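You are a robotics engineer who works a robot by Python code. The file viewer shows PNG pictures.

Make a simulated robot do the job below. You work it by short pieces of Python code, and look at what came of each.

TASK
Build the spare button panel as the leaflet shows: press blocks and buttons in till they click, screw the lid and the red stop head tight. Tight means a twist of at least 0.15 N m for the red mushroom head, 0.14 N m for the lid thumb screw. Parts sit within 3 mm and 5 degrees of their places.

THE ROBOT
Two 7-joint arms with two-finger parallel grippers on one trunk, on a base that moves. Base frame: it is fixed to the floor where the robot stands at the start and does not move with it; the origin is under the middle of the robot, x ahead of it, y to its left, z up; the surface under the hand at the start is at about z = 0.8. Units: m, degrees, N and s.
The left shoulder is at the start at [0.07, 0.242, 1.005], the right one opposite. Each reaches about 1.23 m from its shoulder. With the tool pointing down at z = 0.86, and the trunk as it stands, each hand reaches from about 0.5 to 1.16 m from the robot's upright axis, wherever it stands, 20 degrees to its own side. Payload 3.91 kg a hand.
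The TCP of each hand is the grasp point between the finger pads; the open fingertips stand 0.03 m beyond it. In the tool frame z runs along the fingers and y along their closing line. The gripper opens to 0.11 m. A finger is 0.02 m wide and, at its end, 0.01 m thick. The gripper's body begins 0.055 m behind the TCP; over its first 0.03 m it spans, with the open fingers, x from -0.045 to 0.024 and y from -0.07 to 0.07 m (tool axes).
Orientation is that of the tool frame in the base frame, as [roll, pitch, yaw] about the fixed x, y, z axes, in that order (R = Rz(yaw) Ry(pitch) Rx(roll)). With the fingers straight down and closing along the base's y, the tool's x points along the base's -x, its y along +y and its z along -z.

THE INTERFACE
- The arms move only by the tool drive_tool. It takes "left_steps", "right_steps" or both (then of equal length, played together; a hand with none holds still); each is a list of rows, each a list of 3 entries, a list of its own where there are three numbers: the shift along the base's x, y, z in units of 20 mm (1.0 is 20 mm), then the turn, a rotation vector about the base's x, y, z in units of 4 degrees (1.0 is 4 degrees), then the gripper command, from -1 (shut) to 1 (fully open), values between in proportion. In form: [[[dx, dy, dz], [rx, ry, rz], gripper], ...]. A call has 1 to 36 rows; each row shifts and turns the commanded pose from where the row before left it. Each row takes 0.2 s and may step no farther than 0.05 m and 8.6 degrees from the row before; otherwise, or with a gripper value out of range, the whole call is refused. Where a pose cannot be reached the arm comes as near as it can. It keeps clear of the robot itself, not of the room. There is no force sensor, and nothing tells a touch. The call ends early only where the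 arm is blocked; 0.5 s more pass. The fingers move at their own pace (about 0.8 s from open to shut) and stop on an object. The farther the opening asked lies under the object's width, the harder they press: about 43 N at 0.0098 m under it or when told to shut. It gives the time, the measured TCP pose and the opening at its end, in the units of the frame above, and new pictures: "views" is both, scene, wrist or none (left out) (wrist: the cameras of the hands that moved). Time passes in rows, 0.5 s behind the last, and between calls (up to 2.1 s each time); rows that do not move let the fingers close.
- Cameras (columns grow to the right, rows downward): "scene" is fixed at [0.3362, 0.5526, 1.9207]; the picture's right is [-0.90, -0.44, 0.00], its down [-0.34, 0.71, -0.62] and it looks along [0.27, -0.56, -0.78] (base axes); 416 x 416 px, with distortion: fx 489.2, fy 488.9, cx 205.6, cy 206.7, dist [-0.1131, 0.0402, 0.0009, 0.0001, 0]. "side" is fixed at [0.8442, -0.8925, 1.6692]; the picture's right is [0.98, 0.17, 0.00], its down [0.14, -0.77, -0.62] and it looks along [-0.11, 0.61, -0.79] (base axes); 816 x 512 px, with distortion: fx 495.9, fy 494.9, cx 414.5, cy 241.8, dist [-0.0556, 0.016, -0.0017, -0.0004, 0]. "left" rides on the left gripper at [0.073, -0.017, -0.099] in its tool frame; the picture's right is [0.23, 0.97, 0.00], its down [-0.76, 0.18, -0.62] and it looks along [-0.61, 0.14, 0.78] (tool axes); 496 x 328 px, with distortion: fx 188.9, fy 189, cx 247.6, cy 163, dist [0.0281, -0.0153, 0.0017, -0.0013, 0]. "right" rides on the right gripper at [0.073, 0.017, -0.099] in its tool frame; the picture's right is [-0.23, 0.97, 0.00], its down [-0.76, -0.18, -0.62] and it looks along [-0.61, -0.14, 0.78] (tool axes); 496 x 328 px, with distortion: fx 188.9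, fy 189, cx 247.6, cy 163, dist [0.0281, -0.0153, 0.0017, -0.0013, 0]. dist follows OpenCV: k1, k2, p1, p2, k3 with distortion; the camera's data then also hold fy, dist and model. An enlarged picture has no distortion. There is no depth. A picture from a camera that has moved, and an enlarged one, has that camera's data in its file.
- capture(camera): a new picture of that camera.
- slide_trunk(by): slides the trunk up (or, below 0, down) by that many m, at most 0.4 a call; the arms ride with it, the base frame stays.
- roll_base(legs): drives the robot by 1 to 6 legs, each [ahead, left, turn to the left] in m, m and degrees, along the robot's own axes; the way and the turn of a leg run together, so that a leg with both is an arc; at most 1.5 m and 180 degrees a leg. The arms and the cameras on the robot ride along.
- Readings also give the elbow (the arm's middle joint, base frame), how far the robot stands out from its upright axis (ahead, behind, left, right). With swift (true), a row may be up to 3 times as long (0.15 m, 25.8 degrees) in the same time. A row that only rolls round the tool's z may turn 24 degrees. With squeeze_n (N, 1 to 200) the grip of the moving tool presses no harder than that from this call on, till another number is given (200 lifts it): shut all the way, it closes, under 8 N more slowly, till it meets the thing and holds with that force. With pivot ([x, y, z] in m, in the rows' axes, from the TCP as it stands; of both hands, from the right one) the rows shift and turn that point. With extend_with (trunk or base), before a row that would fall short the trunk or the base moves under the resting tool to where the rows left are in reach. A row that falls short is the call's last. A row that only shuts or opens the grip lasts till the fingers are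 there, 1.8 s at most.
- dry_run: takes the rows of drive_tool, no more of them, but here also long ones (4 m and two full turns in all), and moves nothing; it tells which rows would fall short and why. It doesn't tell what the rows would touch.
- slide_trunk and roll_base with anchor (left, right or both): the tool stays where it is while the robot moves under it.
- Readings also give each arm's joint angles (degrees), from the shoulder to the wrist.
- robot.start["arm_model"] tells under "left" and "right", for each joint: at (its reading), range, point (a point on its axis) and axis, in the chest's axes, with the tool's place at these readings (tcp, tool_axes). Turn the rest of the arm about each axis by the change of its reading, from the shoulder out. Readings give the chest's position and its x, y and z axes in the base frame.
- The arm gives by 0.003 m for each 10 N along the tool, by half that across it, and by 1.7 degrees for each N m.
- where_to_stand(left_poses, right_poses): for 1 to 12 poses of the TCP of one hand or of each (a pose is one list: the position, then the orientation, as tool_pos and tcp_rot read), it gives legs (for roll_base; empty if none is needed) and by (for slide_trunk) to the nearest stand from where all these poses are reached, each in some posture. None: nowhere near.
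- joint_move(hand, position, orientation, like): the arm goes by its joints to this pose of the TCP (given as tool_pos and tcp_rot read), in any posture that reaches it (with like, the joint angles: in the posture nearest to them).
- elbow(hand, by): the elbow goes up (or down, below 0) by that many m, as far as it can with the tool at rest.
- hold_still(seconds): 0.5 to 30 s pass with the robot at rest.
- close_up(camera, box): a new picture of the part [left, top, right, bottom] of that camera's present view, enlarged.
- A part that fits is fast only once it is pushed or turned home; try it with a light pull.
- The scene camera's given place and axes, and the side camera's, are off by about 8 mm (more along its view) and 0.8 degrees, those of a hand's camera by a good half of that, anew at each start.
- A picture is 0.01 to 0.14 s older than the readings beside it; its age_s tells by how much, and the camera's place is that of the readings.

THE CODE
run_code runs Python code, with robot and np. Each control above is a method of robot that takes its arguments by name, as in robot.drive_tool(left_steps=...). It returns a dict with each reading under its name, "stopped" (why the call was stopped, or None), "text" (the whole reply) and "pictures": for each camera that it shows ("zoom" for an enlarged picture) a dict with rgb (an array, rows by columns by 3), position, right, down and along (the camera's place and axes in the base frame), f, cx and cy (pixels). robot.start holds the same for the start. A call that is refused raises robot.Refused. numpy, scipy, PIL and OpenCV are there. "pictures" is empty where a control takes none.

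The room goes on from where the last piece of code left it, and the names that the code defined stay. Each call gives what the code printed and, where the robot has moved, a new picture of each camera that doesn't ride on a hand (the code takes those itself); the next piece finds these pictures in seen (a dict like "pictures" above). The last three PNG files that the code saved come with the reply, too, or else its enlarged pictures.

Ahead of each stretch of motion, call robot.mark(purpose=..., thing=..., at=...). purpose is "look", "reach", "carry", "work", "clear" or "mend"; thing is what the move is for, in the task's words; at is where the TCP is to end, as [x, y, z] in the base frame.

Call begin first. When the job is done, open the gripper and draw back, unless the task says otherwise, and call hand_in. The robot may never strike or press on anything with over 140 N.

Request:
begin()

```text
The code runs in /workdir/runs/start0.
time_s: 0.0
left_tool_pos: [0.895, 0.2044, 1.1017]
left_tcp_rot: [179.9, 0.0, 180.0]
left_finger_gap: 0.1098
left_joint angles: [97.8, 32.0, -69.2, 75.8, 90.3, -115.4, 45.1]
left_elbow: [0.5412, 0.4977, 1.0789]
right_tool_pos: [0.5774, -0.4638, 1.1405]
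right_tcp_rot: [179.8, 0.0, -180.0]
right_finger_gap: 0.11
right_joint angles: [-5.2, 120.3, 24.8, 113.1, -55.3, 93.0, -147.7]
right_elbow: [0.1301, -0.701, 1.2882]
trunk travel left (down, up): [-0.45, 0.49]
robot x, y, heading: [-0.0008, -0.0007, 0.1]
stands out: [0.962, 0.27, 0.594, 0.803]
chest position: [0.0092, -0.0023, 1.0036]
chest axes: [[1.0, 0.0, -0.0086], [0.0, 1.0, 0.0019], [0.0086, -0.0019, 1.0]]
at 0 s; pictures: scene, side
```

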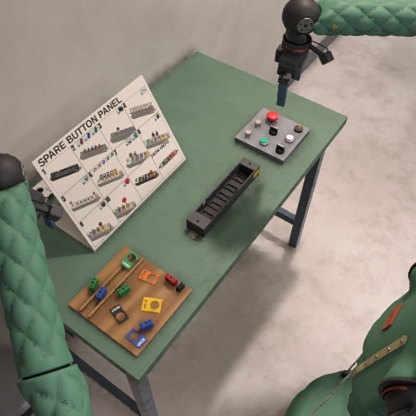

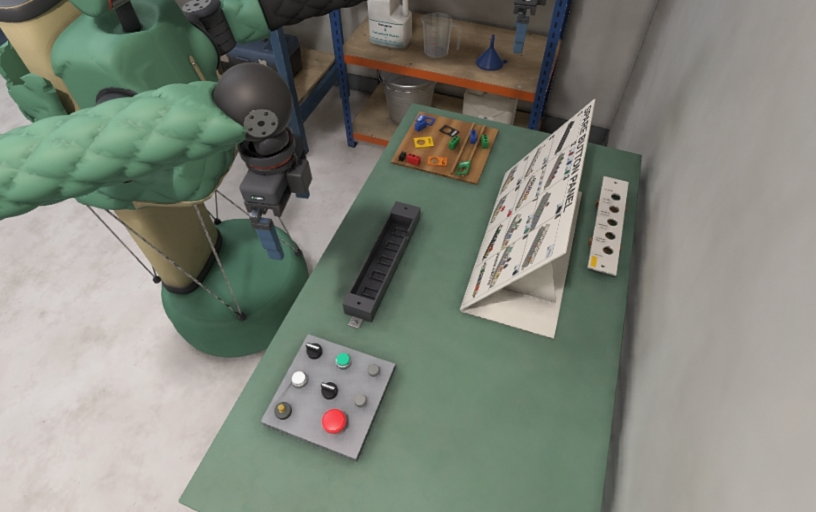

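```python
from PIL import Image
import cv2
print(robot.start.keys())
print(robot.start['text'])
def save(p,name,scale=1):
    im=Image.fromarray(np.asarray(p['rgb']).astype(np.uint8))
    if scale!=1: im=im.resize((int(im.width*scale),int(im.height*scale)),Image.LANCZOS)
    im.save(name)
r=robot.close_up(camera='scene',box=[25,70,195,255])
print(r['text']); print({k:(v if k!='rgb' else v.shape) for k,v in r['pictures']['zoom'].items()})
save(r['pictures']['zoom'],'a.png')
```

```text
dict_keys(['stopped', 'text', 'time_s', 'left_tool_pos', 'left_tcp_rot', 'left_finger_gap', 'left_joint angles', 'left_elbow', 'right_tool_pos', 'right_tcp_rot', 'right_finger_gap', 'right_joint angles', 'right_elbow', 'trunk travel left (down, up)', 'robot x, y, heading', 'stands out', 'chest position', 'chest axes', 'pictures', 'arm_model'])
time_s: 0.0
left_tool_pos: [0.895, 0.2044, 1.1017]
left_tcp_rot: [179.9, 0.0, 180.0]
left_finger_gap: 0.1098
left_joint angles: [97.8, 32.0, -69.2, 75.8, 90.3, -115.4, 45.1]
left_elbow: [0.5412, 0.4977, 1.0789]
right_tool_pos: [0.5774, -0.4638, 1.1405]
right_tcp_rot: [179.8, 0.0, -180.0]
right_finger_gap: 0.11
right_joint angles: [-5.2, 120.3, 24.8, 113.1, -55.3, 93.0, -147.7]
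right_elbow: [0.1301, -0.701, 1.2882]
trunk travel left (down, up): [-0.45, 0.49]
robot x, y, heading: [-0.0008, -0.0007, 0.1]
stands out: [0.962, 0.27, 0.594, 0.803]
chest position: [0.0092, -0.0023, 1.0036]
chest axes: [[1.0, 0.0, -0.0086], [0.0, 1.0, 0.0019], [0.0086, -0.0019, 1.0]]
2.20 times; it has an f, cx and cy of its own
{'position': array([0.3362, 0.5526, 1.9207]), 'right': array([-0.9004, -0.4351,  0.    ]), 'down': array([-0.3413,  0.7062, -0.6203]), 'along': array([ 0.2699, -0.5585, -0.7844]), 'f': 1075.0, 'cx': 422.9, 'cy': 308.1, 'age_s': 0.044, 'rgb': (416, 416, 3)}
at 0 s; pictures: a.png
```

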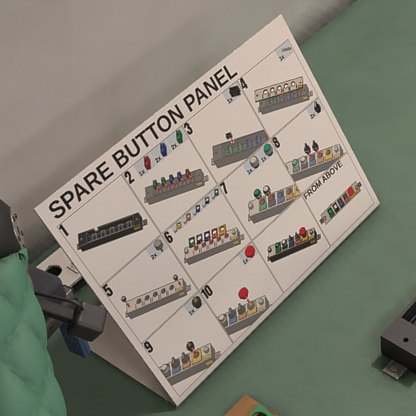

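```python
def zoom(cam,box,name=None,scale=2):
    r=robot.close_up(camera=cam,box=box); p=r['pictures']['zoom']
    if name: save(p,name,scale)
    return p
z1=zoom('scene',[35,135,105,205],'a.png')
z2=zoom('scene',[75,105,145,175],'b.png')
z3=zoom('scene',[110,80,180,150],'c.png')
```

```text
at 0 s; pictures: a.png, b.png, c.png
```

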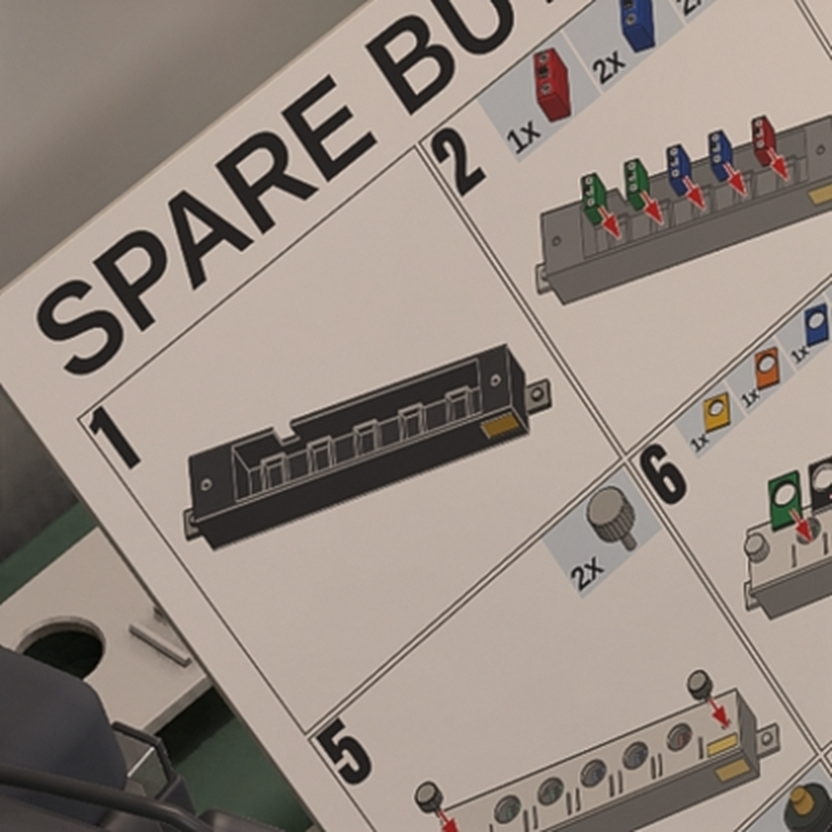

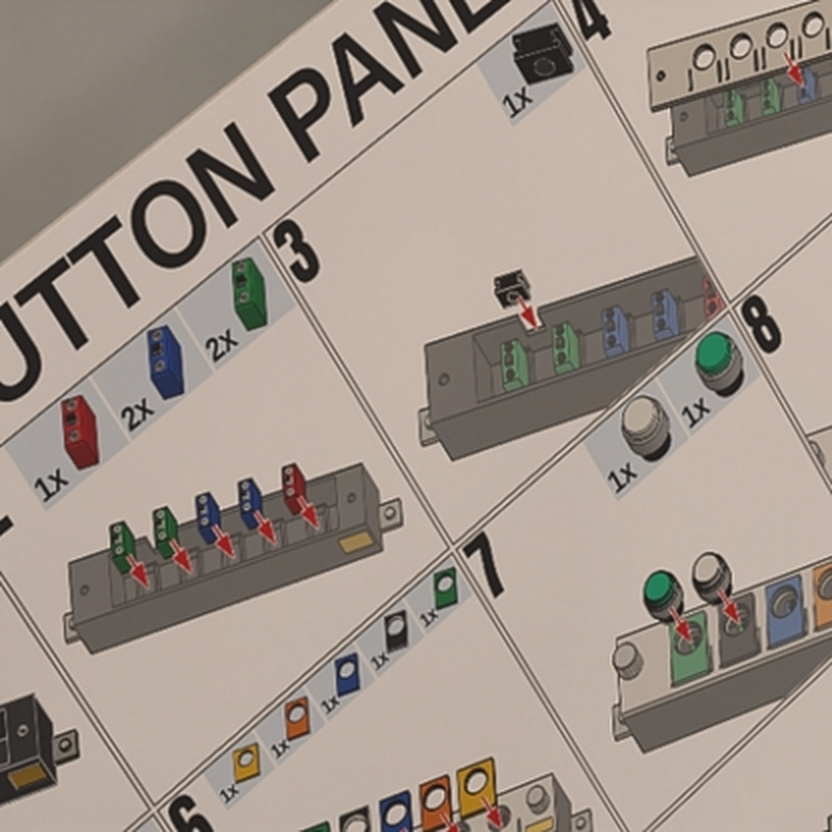

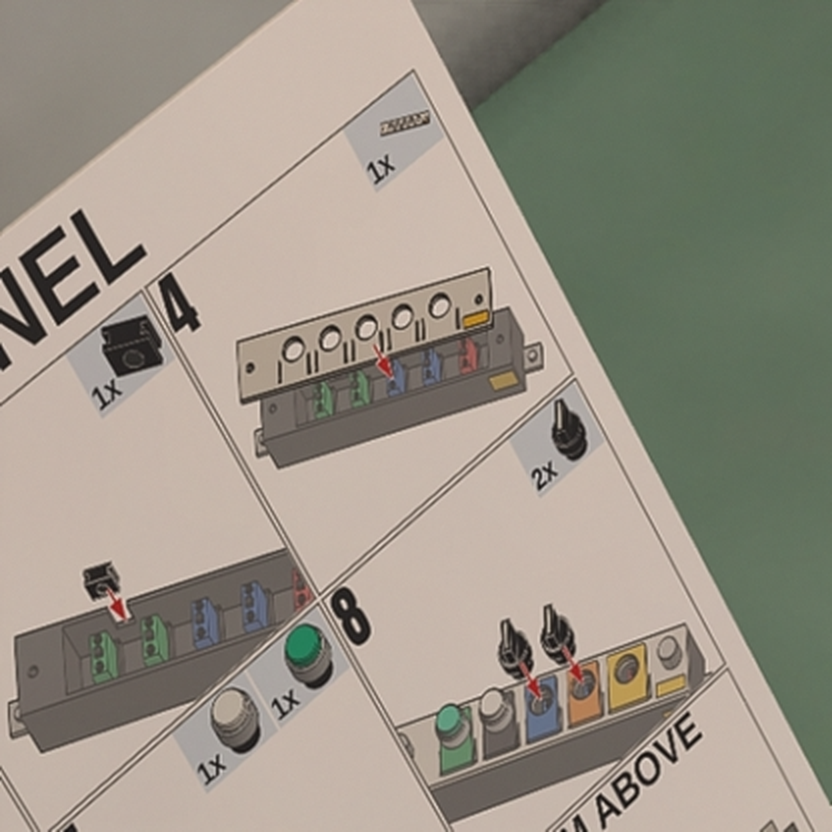

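```python
z1=zoom('scene',[65,180,135,250],'a.png')
z2=zoom('scene',[90,150,160,220],'b.png')
z3=zoom('scene',[120,120,190,190],'c.png')
```

```text
at 0 s; pictures: a.png, b.png, c.png
```

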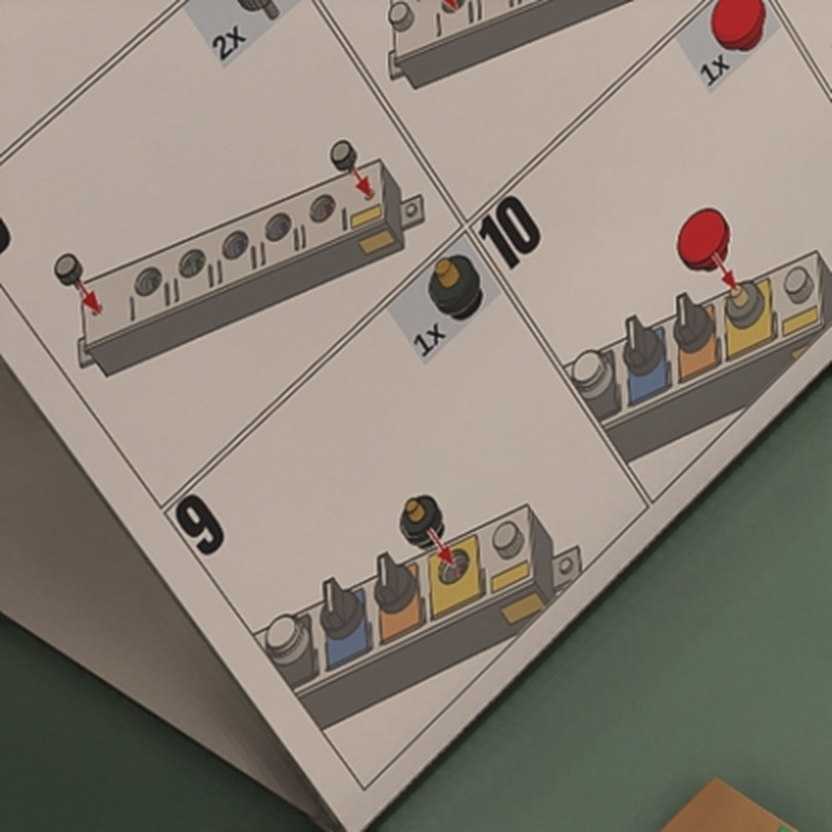

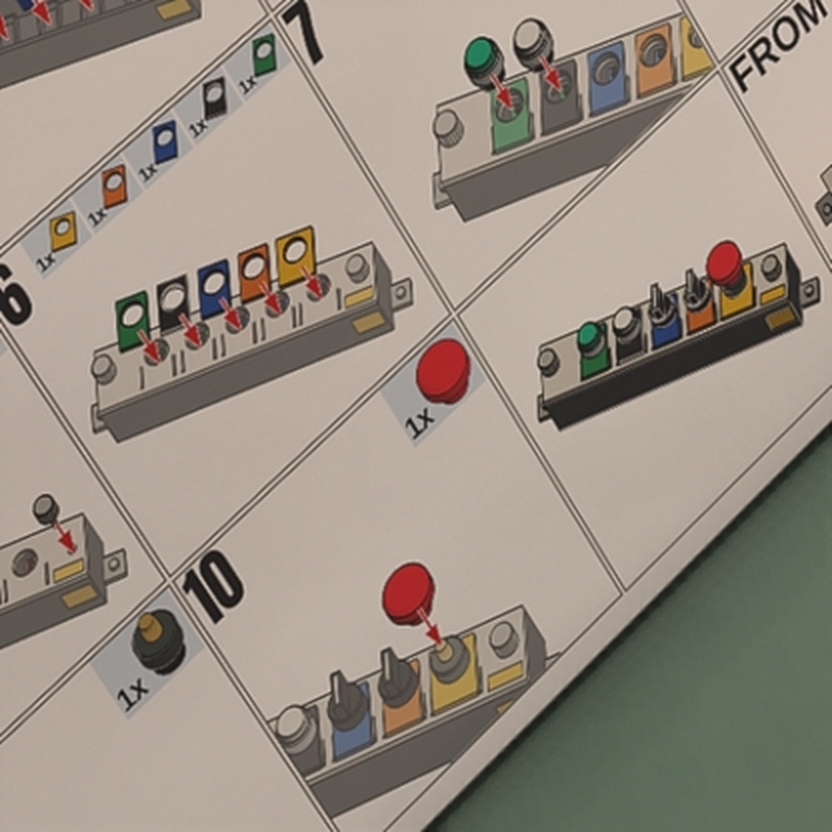

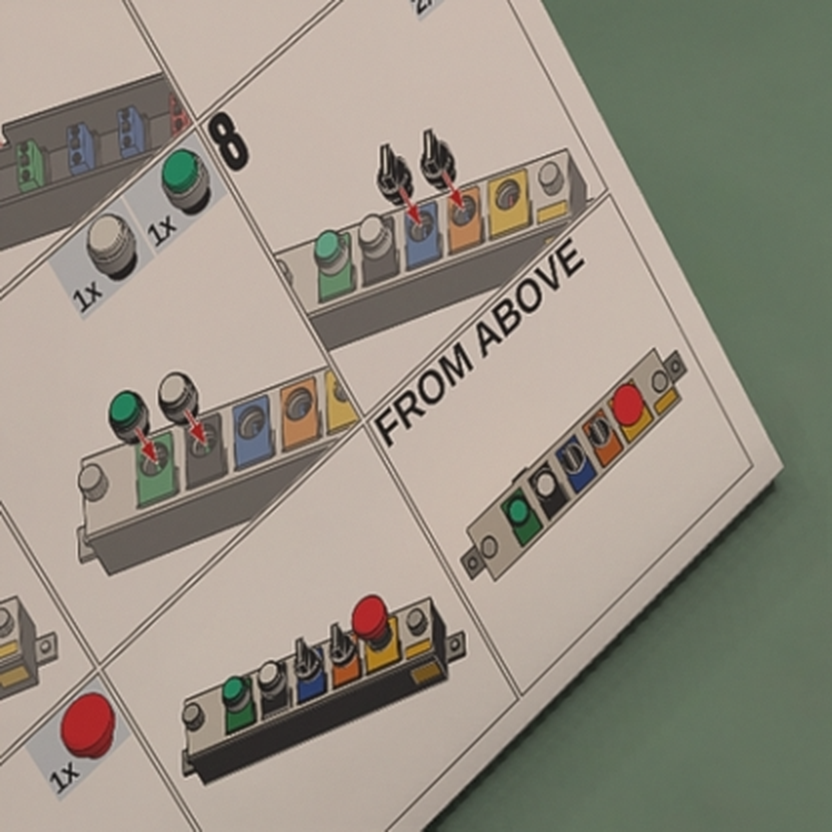

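```python
s_tray=zoom('scene',[65,235,195,365],'a.png')
s_box=zoom('scene',[175,150,270,245],'b.png')
s_rack=zoom('scene',[232,98,312,178],'c.png')
```

```text
at 0 s; pictures: a.png, b.png, c.png
```

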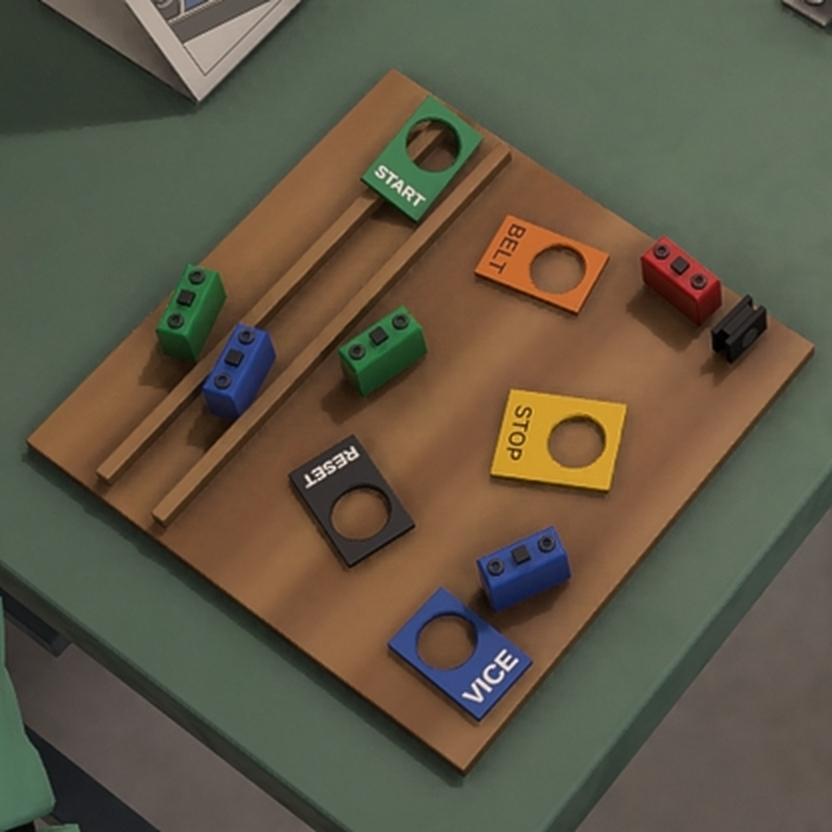

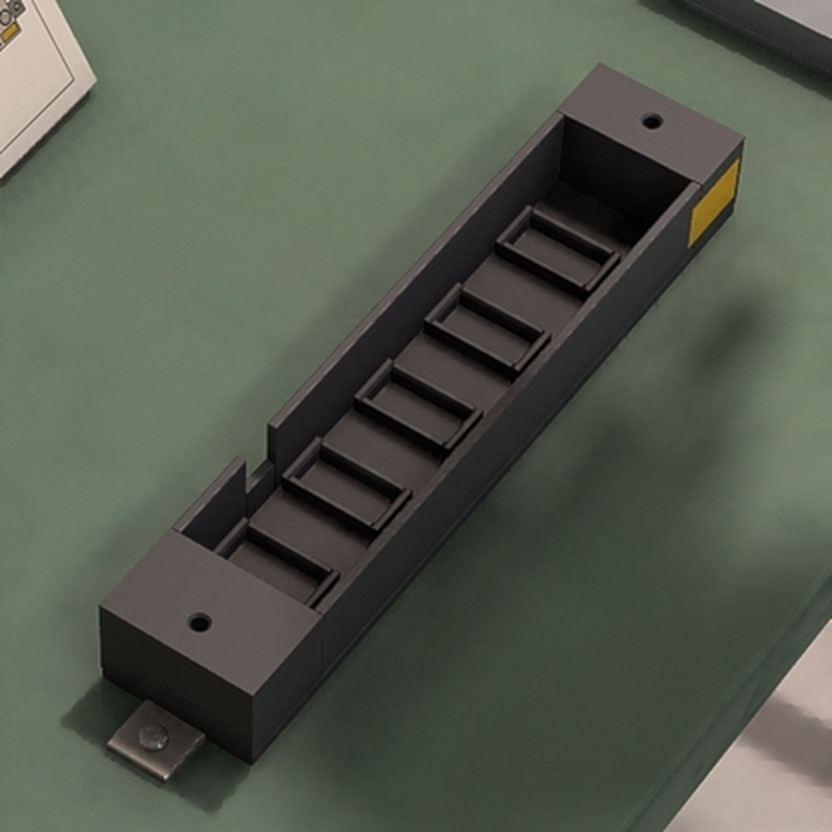

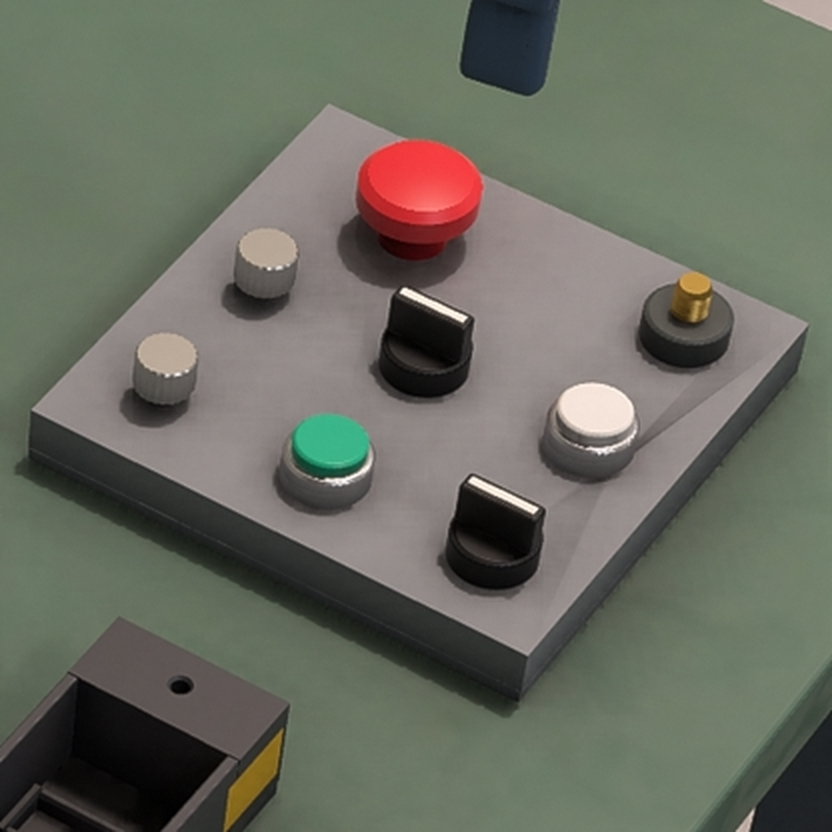

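```python
d_tray=zoom('side',[385,100,505,190],'a.png',1.5)
d_box=zoom('side',[320,195,450,335],'b.png',1.5)
d_rack=zoom('side',[255,330,405,462],'c.png',1.5)
print(d_tray['rgb'].shape, d_tray['f'])
```

```text
(510, 816, 3) 2784.5
at 0 s; pictures: a.png, b.png, c.png
```

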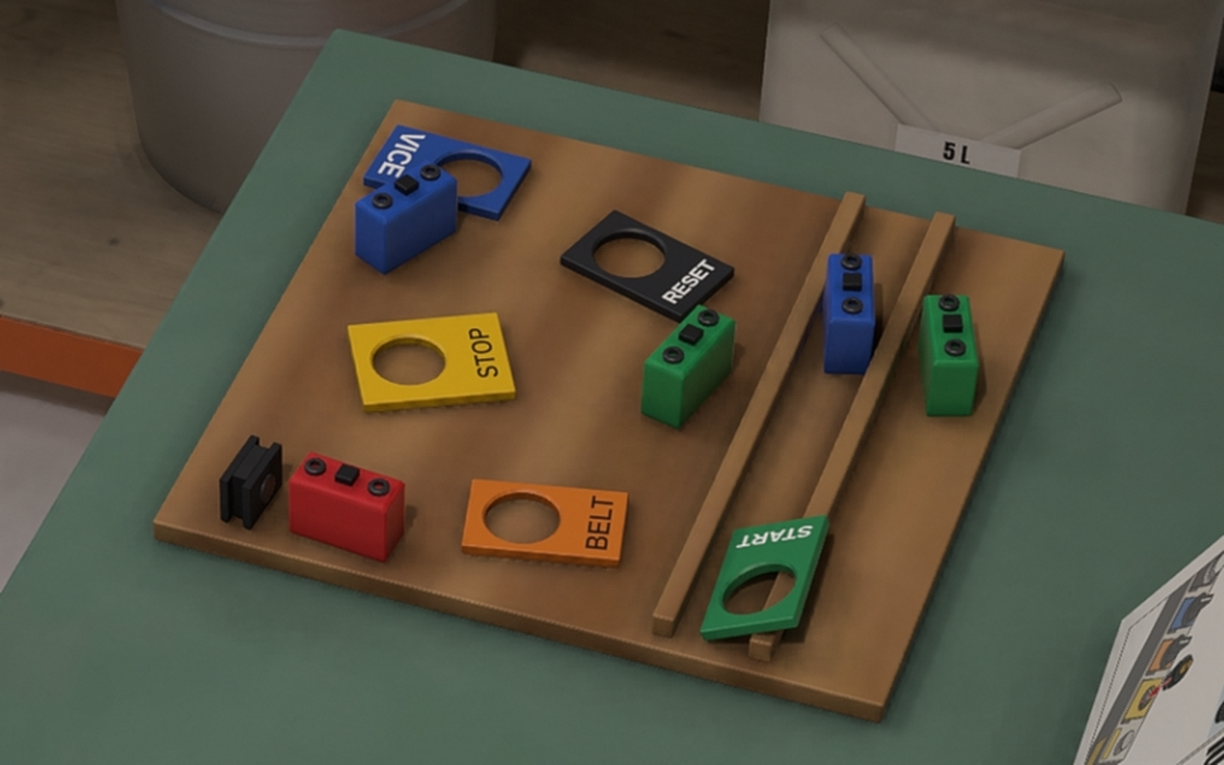

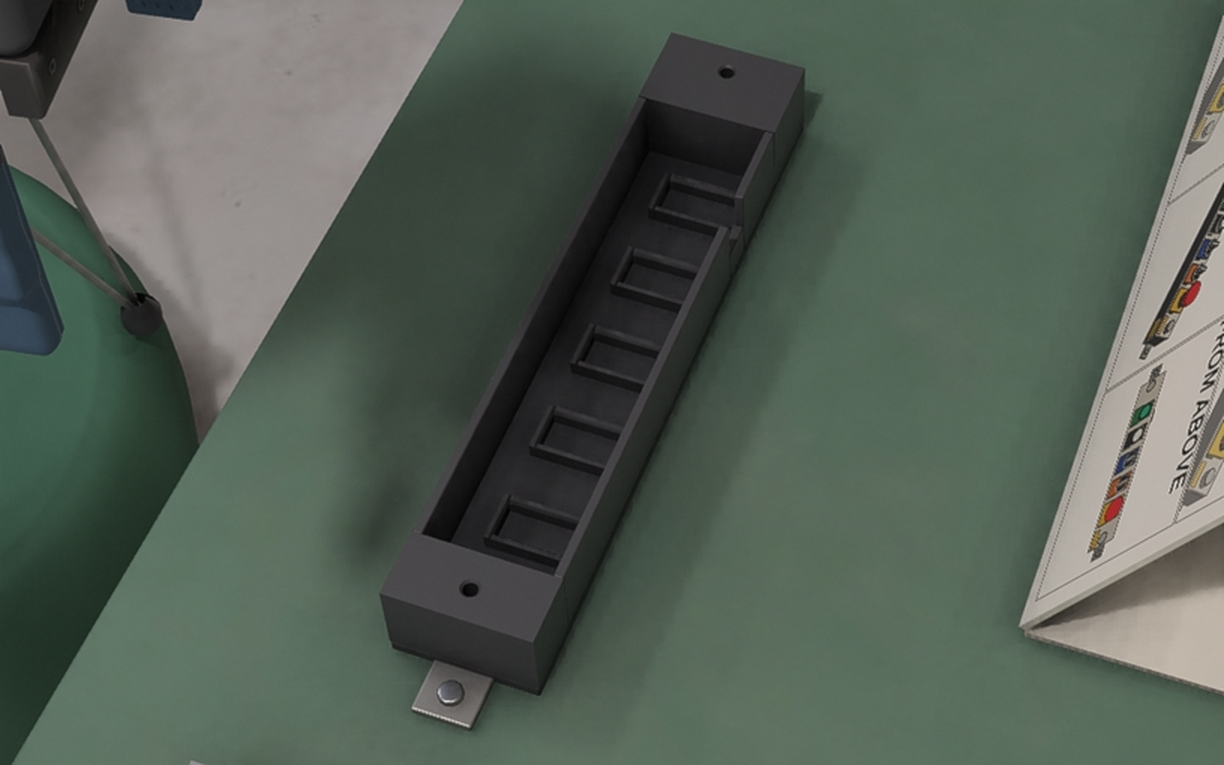

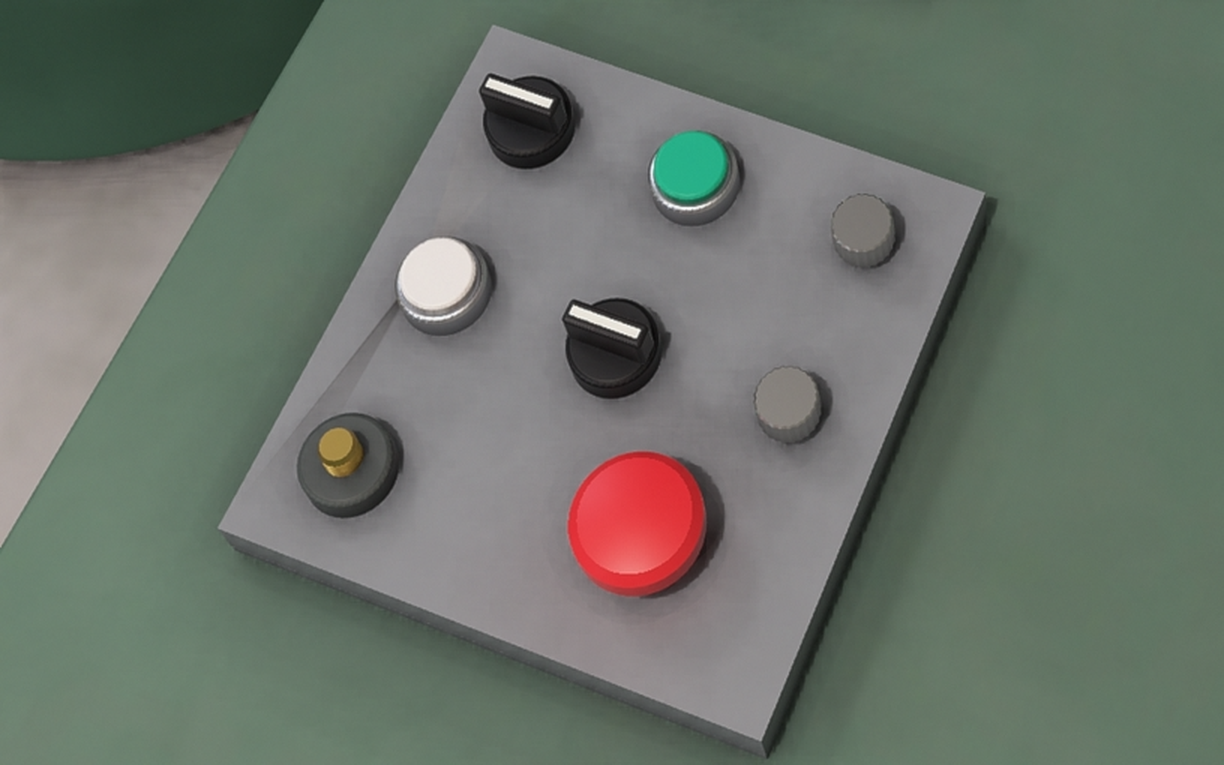

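```python
d_lid=zoom('side',[560,168,660,284],'a.png',1.5)
L0=robot.capture(camera='left')['pictures']['left']; save(L0,'b.png',2)
R0=robot.capture(camera='right')['pictures']['right']; save(R0,'c.png',2)
print({k:v for k,v in L0.items() if k!='rgb'})
print({k:v for k,v in R0.items() if k!='rgb'})
print(robot.start['arm_model'])
```

```text
{'position': array([0.8202, 0.1875, 1.2018]), 'right': array([-2.273e-01,  9.738e-01, -6.000e-04]), 'down': array([0.7613, 0.178 , 0.6235]), 'along': array([ 0.6073,  0.1413, -0.7818]), 'f': 188.9, 'cx': 247.6, 'cy': 163.0, 'fy': 189.0, 'dist': array([ 0.0281, -0.0153,  0.0017, -0.0013,  0.    ]), 'model': 'radial', 'age_s': 0.052}
{'position': array([ 0.5043, -0.4461,  1.2403]), 'right': array([2.279e-01, 9.737e-01, 6.000e-04]), 'down': array([ 0.7617, -0.1786,  0.6229]), 'along': array([ 0.6066, -0.1414, -0.7823]), 'f': 188.9, 'cx': 247.6, 'cy': 163.0, 'fy': 189.0, 'dist': array([ 0.0281, -0.0153,  0.0017, -0.0013,  0.    ]), 'model': 'radial', 'age_s': 0.031}
{'left': {'at': [97.83, 31.95, -69.24, 75.83, 90.3, -115.4, 45.13], 'range': [[-66.0, 170.0], [-23.0, 147.0], [-147.0, 147.0], [2.0, 144.0], [-164.0, 164.0], [-115.0, 115.0], [-172.0, 172.0]], 'point': [[0.0614, 0.1578, 0.001], [0.0614, 0.2444, 0.0008], [0.1976, 0.3303, 0.0206], [0.5317, 0.5013, 0.0824], [0.6587, 0.4255, 0.1533], [0.8727, 0.2087, 0.3029], [0.8736, 0.2085, 0.2479]], 'axis': [[0.0, -1.0, 0.0019], [-0.1446, 0.0019, 0.9895], [-0.8396, -0.5295, -0.1217], [0.3209, -0.3024, -0.8975], [-0.6306, 0.6388, -0.4407], [-0.7083, -0.7058, -0.0096], [-0.0161, 0.0025, 0.9999]], 'slides': [False, False, False, False, False, False, False], 'tcp': [0.8758, 0.2082, 0.1129], 'tool_axes': [[-0.9999, -0.0006, -0.0161], [-0.0005, 1.0, -0.0025], [0.0161, -0.0025, -0.9999]]}, 'right': {'at':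 [-5.24, 120.34, 24.84, 113.14, -55.35, 92.97, -147.65], 'range': [[-66.0, 170.0], [-23.0, 147.0], [-147.0, 147.0], [2.0, 144.0], [-164.0, 164.0], [-115.0, 115.0], [-172.0, 172.0]], 'point': [[0.0614, -0.154, 0.0016], [0.0614, -0.2406, 0.0017], [0.0682, -0.3805, 0.0836], [0.1187, -0.6989, 0.2854], [0.2684, -0.6399, 0.3171], [0.5545, -0.4585, 0.3389], [0.5554, -0.4586, 0.2839]], 'axis': [[0.0, -1.0, 0.0019], [-0.9966, 0.0002, 0.0829], [0.0418, -0.8621, 0.505], [-0.3537, 0.4599, 0.8145], [0.8428, 0.5345, 0.0642], [-0.5349, 0.8448, -0.0113], [0.0165, -0.0028, -0.9999]], 'slides': [False, False, False, False, False, False, False], 'tcp': [0.5576, -0.459, 0.1489], 'tool_axes': [[-0.9999, 0.0001, -0.0165], [0.0001, 1.0, -0.0028], [0.0165, -0.0028, -0.9999]]}}
at 0 s; pictures: a.png, b.png, c.png
```

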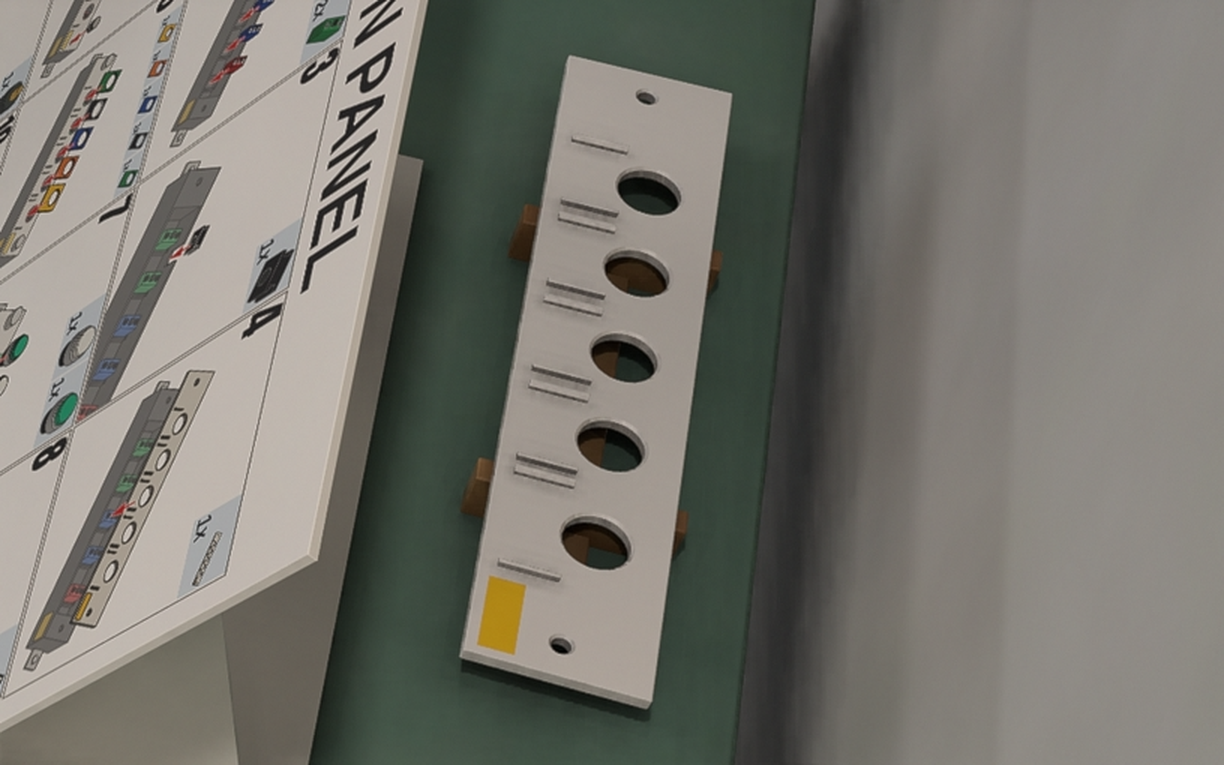

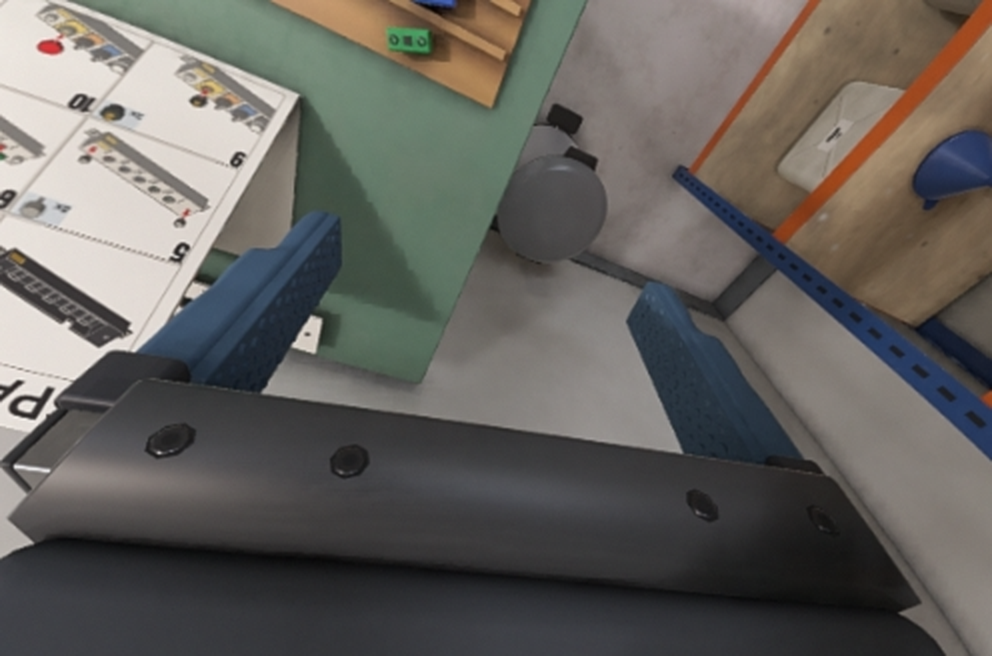

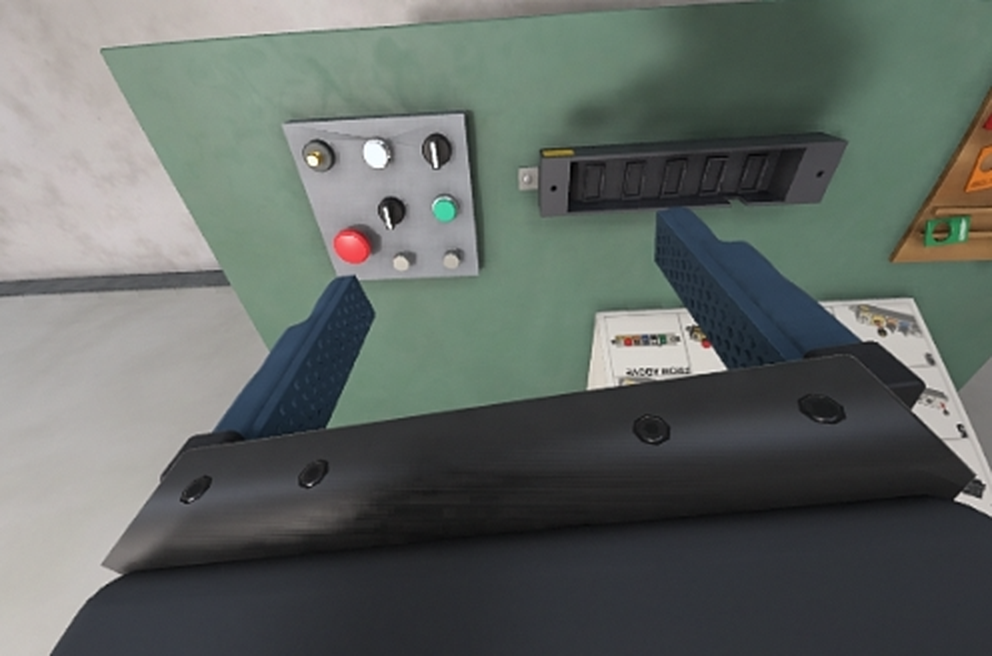

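```python
import datetime
from scipy.spatial.transform import Rotation as Rot
from scipy.optimize import least_squares
np.set_printoptions(precision=4,suppress=True,linewidth=150)
def ray(p,uv,s=1):
    # uv in coordinates of the picture saved with scale s
    u=(uv[0]+0.5)/s-0.5; v=(uv[1]+0.5)/s-0.5
    x=(u-p['cx'])/p['f']; y=(v-p['cy'])/p.get('fy',p['f'])
    if 'dist' in p:
        q=cv2.undistortPoints(np.array([[[x,y]]],float),np.eye(3),np.array(p['dist'],float))[0,0]; x,y=q
    d=x*np.array(p['right'])+y*np.array(p['down'])+np.array(p['along'])
    return np.array(p['position'],float), d/np.linalg.norm(d)
def tri(rays):
    A=np.zeros((3,3));b=np.zeros(3)
    for o,d in rays:
        M=np.eye(3)-np.outer(d,d);A+=M;b+=M@o
    X=np.linalg.solve(A,b)
    return X,[round(float(np.linalg.norm(np.cross(X-o,d)))*1000,1) for o,d in rays]
def onz(r,z):
    o,d=r; return o+d*(z-o[2])/d[2]
pairs={
'holeL':((s_box,(199,622),2),(d_box,(726,72),1.5)),
'holeR':((s_box,(651,121),2),(d_box,(469,589),1.5)),
'cLfar':((s_box,(100,607),2),(d_box,(805,68),1.5)),
'cLnear':((s_box,(253,695),2),(d_box,(672,33),1.5)),
'cRfar':((s_box,(601,63),2),(d_box,(534,640),1.5)),
'cRnear':((s_box,(746,138),2),(d_box,(380,595),1.5)),
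'tray1':((s_tray,(391,69),2),(d_tray,(881,706),1.5)),
'tray2':((s_tray,(814,345),2),(d_tray,(154,521),1.5)),
'tray3':((s_tray,(464,768),2),(d_tray,(396,100),1.5)),
'tray4':((s_tray,(26,441),2),(d_tray,(1064,251),1.5)),
'red':((s_tray,(680,265),2),(d_tray,(347,473),1.5)),
'g1':((s_tray,(379,336),2),(d_tray,(691,333),1.5)),
'g2':((s_tray,(186,297),2),(d_tray,(952,321),1.5)),
'b1':((s_tray,(520,553),2),(d_tray,(406,183),1.5)),
'b2':((s_tray,(234,357),2),(d_tray,(852,280),1.5)),
'rack1':((s_rack,(329,104),2),(d_rack,(762,741),1.5)),
'rack2':((s_rack,(809,325),2),(d_rack,(219,528),1.5)),
'rack3':((s_rack,(527,655),2),(d_rack,(493,25),1.5)),
'rack4':((s_rack,(31,411),2),(d_rack,(985,193),1.5)),
'green':((s_rack,(331,441),2),(d_rack,(691,165),1.5)),
'white':((s_rack,(596,408),2),(d_rack,(436,272),1.5)),
'stud':((s_rack,(694,284),2),(d_rack,(337,446),1.5)),
'scr1':((s_rack,(166,353),2),(d_rack,(862,224),1.5)),
'scr2':((s_rack,(267,248),2),(d_rack,(787,398),1.5)),
}
for k,v in pairs.items():
    print(k,*tri([ray(*a) for a in v]))
for uv in [(569,56),(732,93),(651,702),(460,655),(646,97),(561,646)]:
    print('lid',onz(ray(d_lid,uv,1.5),0.83))
S0=robot.start['pictures']['scene'];D0=robot.start['pictures']['side']
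print('leaf top R',tri([ray(S0,(141,74)),ray(D0,(569,252))]))
print('leaf top L',tri([ray(S0,(31,161)),ray(D0,(595,99))]))
print('leaf bot R',tri([ray(S0,(187,160)),ray(D0,(460,309))]))
print('leaf bot L',onz(ray(S0,(96,251)),0.8))
```

```text
holeL [ 0.7    -0.1597  0.8451] [4.2, 4.2]
holeR [ 0.6554 -0.4197  0.8469] [3.6, 3.6]
cLfar [ 0.7312 -0.1515  0.8447] [3.8, 3.8]
cLnear [ 0.6732 -0.142   0.8446] [3.6, 3.6]
cRfar [ 0.6822 -0.4365  0.8478] [2.8, 2.8]
cRnear [ 0.624  -0.4272  0.8458] [2.8, 2.8]
tray1 [ 0.8506 -0.0187  0.8127] [5.5, 5.5]
tray2 [0.6268 0.0209 0.8118] [3.8, 3.8]
tray3 [0.6644 0.2351 0.8112] [3.9, 3.9]
tray4 [0.8883 0.1963 0.8119] [5.3, 5.3]
red [0.6852 0.0242 0.8372] [3.9, 3.9]
g1 [0.7774 0.1051 0.8369] [4.4, 4.4]
g2 [0.8556 0.1242 0.8377] [5.0, 5.0]
b1 [0.6802 0.1609 0.8368] [4.3, 4.3]
b2 [0.8235 0.1384 0.8373] [4.8, 4.8]
rack1 [ 0.7174 -0.6979  0.832 ] [3.0, 3.0]
rack2 [ 0.5424 -0.6675  0.8295] [2.1, 2.1]
rack3 [ 0.5725 -0.4931  0.8285] [2.9, 2.9]
rack4 [ 0.7475 -0.5234  0.8297] [3.8, 3.8]
green [ 0.6546 -0.5371  0.8443] [2.9, 2.9]
white [ 0.5862 -0.5856  0.8452] [2.7, 2.7]
stud [ 0.5763 -0.6448  0.852 ] [2.3, 2.3]
scr1 [ 0.7136 -0.5481  0.8475] [3.6, 3.6]
scr2 [ 0.7036 -0.6061  0.8481] [3.2, 3.2]
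lid [1.1477 0.0386 0.83  ]
lid [1.2055 0.0291 0.83  ]
lid [ 1.1552 -0.2545  0.83  ]
lid [ 1.0966 -0.2464  0.83  ]
lid [1.1742 0.0215 0.83  ]
lid [ 1.1286 -0.2372  0.83  ]
leaf top R (array([ 1.0005, -0.4059,  1.0721]), [3.5, 3.5])
leaf top L (array([1.0648, 0.005 , 1.0698]), [6.8, 6.8])
leaf bot R (array([ 0.8484, -0.379 ,  0.8129]), [2.4, 2.4])
leaf bot L [0.925  0.0248 0.8   ]
at 0 s; pictures: none, as the robot has not moved
```

```python
r=robot.capture(camera='left'); print(r.keys()); print(r['text'])
for i in range(3):
    p=robot.capture(camera='left')['pictures']['left']; print(p['position'],p['along'],p['right'],p['age_s'])
print(robot.start['left_tool_pos'],robot.start['left_tcp_rot'])
r=robot.dry_run(left_steps=[[[-5,0,-5],[0,0,0],1]]); print(r)
import inspect
print([a for a in dir(robot) if not a.startswith('_')])
zr1=zoom('right',[130,45,250,145],'a.png',2)
zr2=zoom('right',[250,45,430,125],'b.png',2)
print({k:v for k,v in zr1.items() if k!='rgb'}, zr1['rgb'].shape)
```

```text
dict_keys(['stopped', 'text', 'taken', 'pictures'])
taken
[0.8202 0.1875 1.2018] [ 0.6073  0.1413 -0.7818] [-0.2273  0.9738 -0.0006] 0.052
[0.8202 0.1875 1.2018] [ 0.6073  0.1413 -0.7818] [-0.2273  0.9738 -0.0006] 0.052
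[0.8202 0.1875 1.2018] [ 0.6073  0.1413 -0.7818] [-0.2273  0.9738 -0.0006] 0.052
[0.895, 0.2044, 1.1017] [179.9, 0.0, 180.0]
{'stopped': None, 'text': 'every row is in reach', 'every row is in reach': '', 'pictures': {}}
['Refused', 'start']
{'position': array([ 0.5043, -0.4461,  1.2403]), 'right': array([0.2279, 0.9737, 0.0006]), 'down': array([ 0.7617, -0.1786,  0.6229]), 'along': array([ 0.6066, -0.1414, -0.7823]), 'f': 616.3, 'cx': 433.7, 'cy': 382.7, 'age_s': 0.031} (324, 496, 3)
at 0 s; pictures: scene, side, a.png, b.png
```

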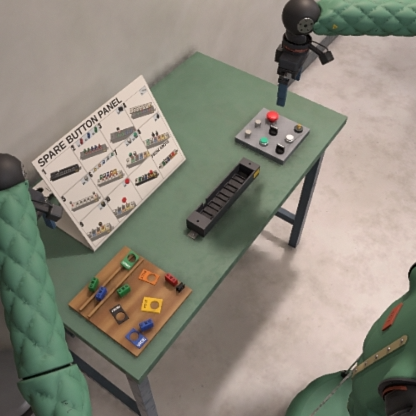

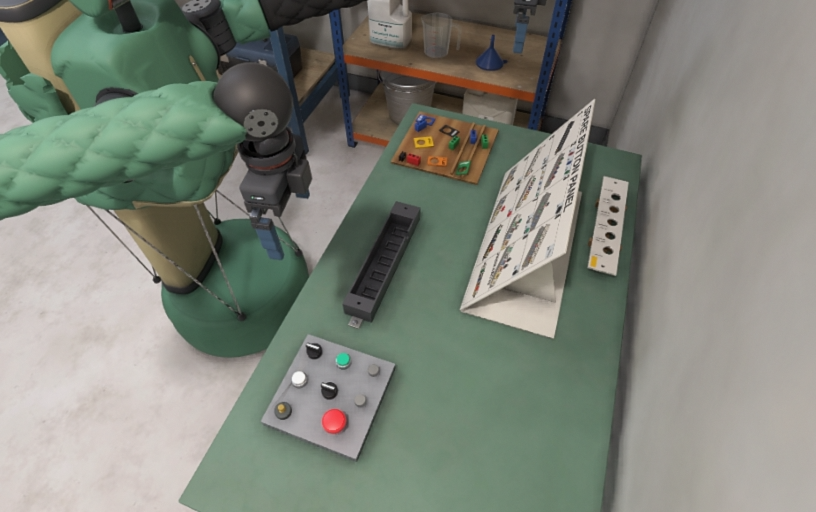

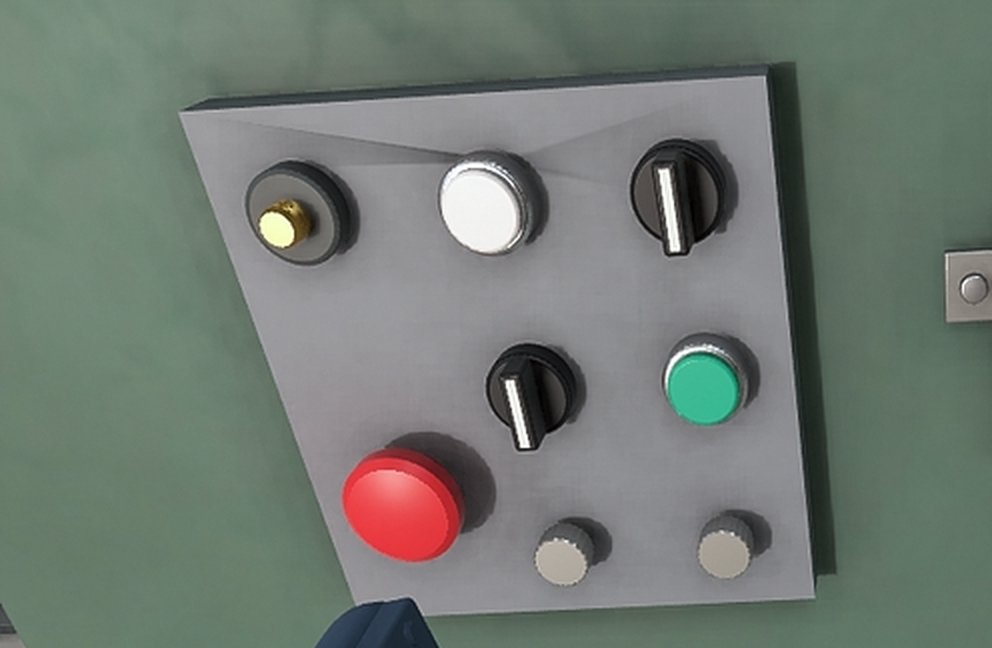

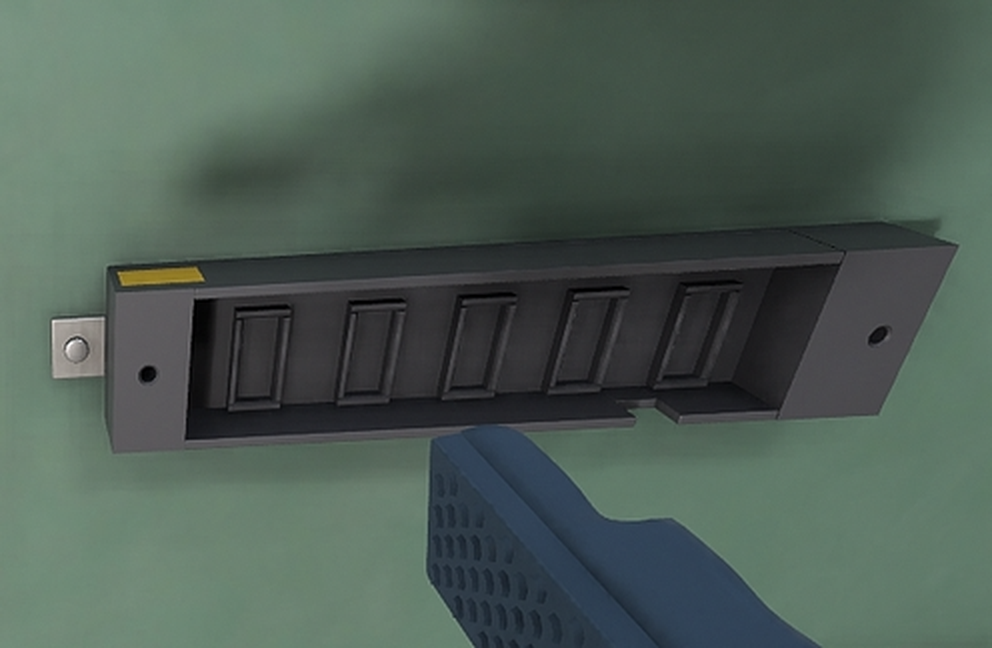

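```python
import time
t=time.time()
fl1=zoom('left',[100,95,220,175],'a.png',2)
fl2=zoom('left',[290,130,410,210],'b.png',2)
print(time.time()-t)
fr1=zoom('side',[225,170,325,270],'c.png',1.5)
print(fl1['f'],fl1['cx'],fl1['cy'],fl1['rgb'].shape)
```

```text
3.8074653148651123
767.7 599.5 275.4 (324, 496, 3)
at 0 s; pictures: a.png, b.png, c.png
```

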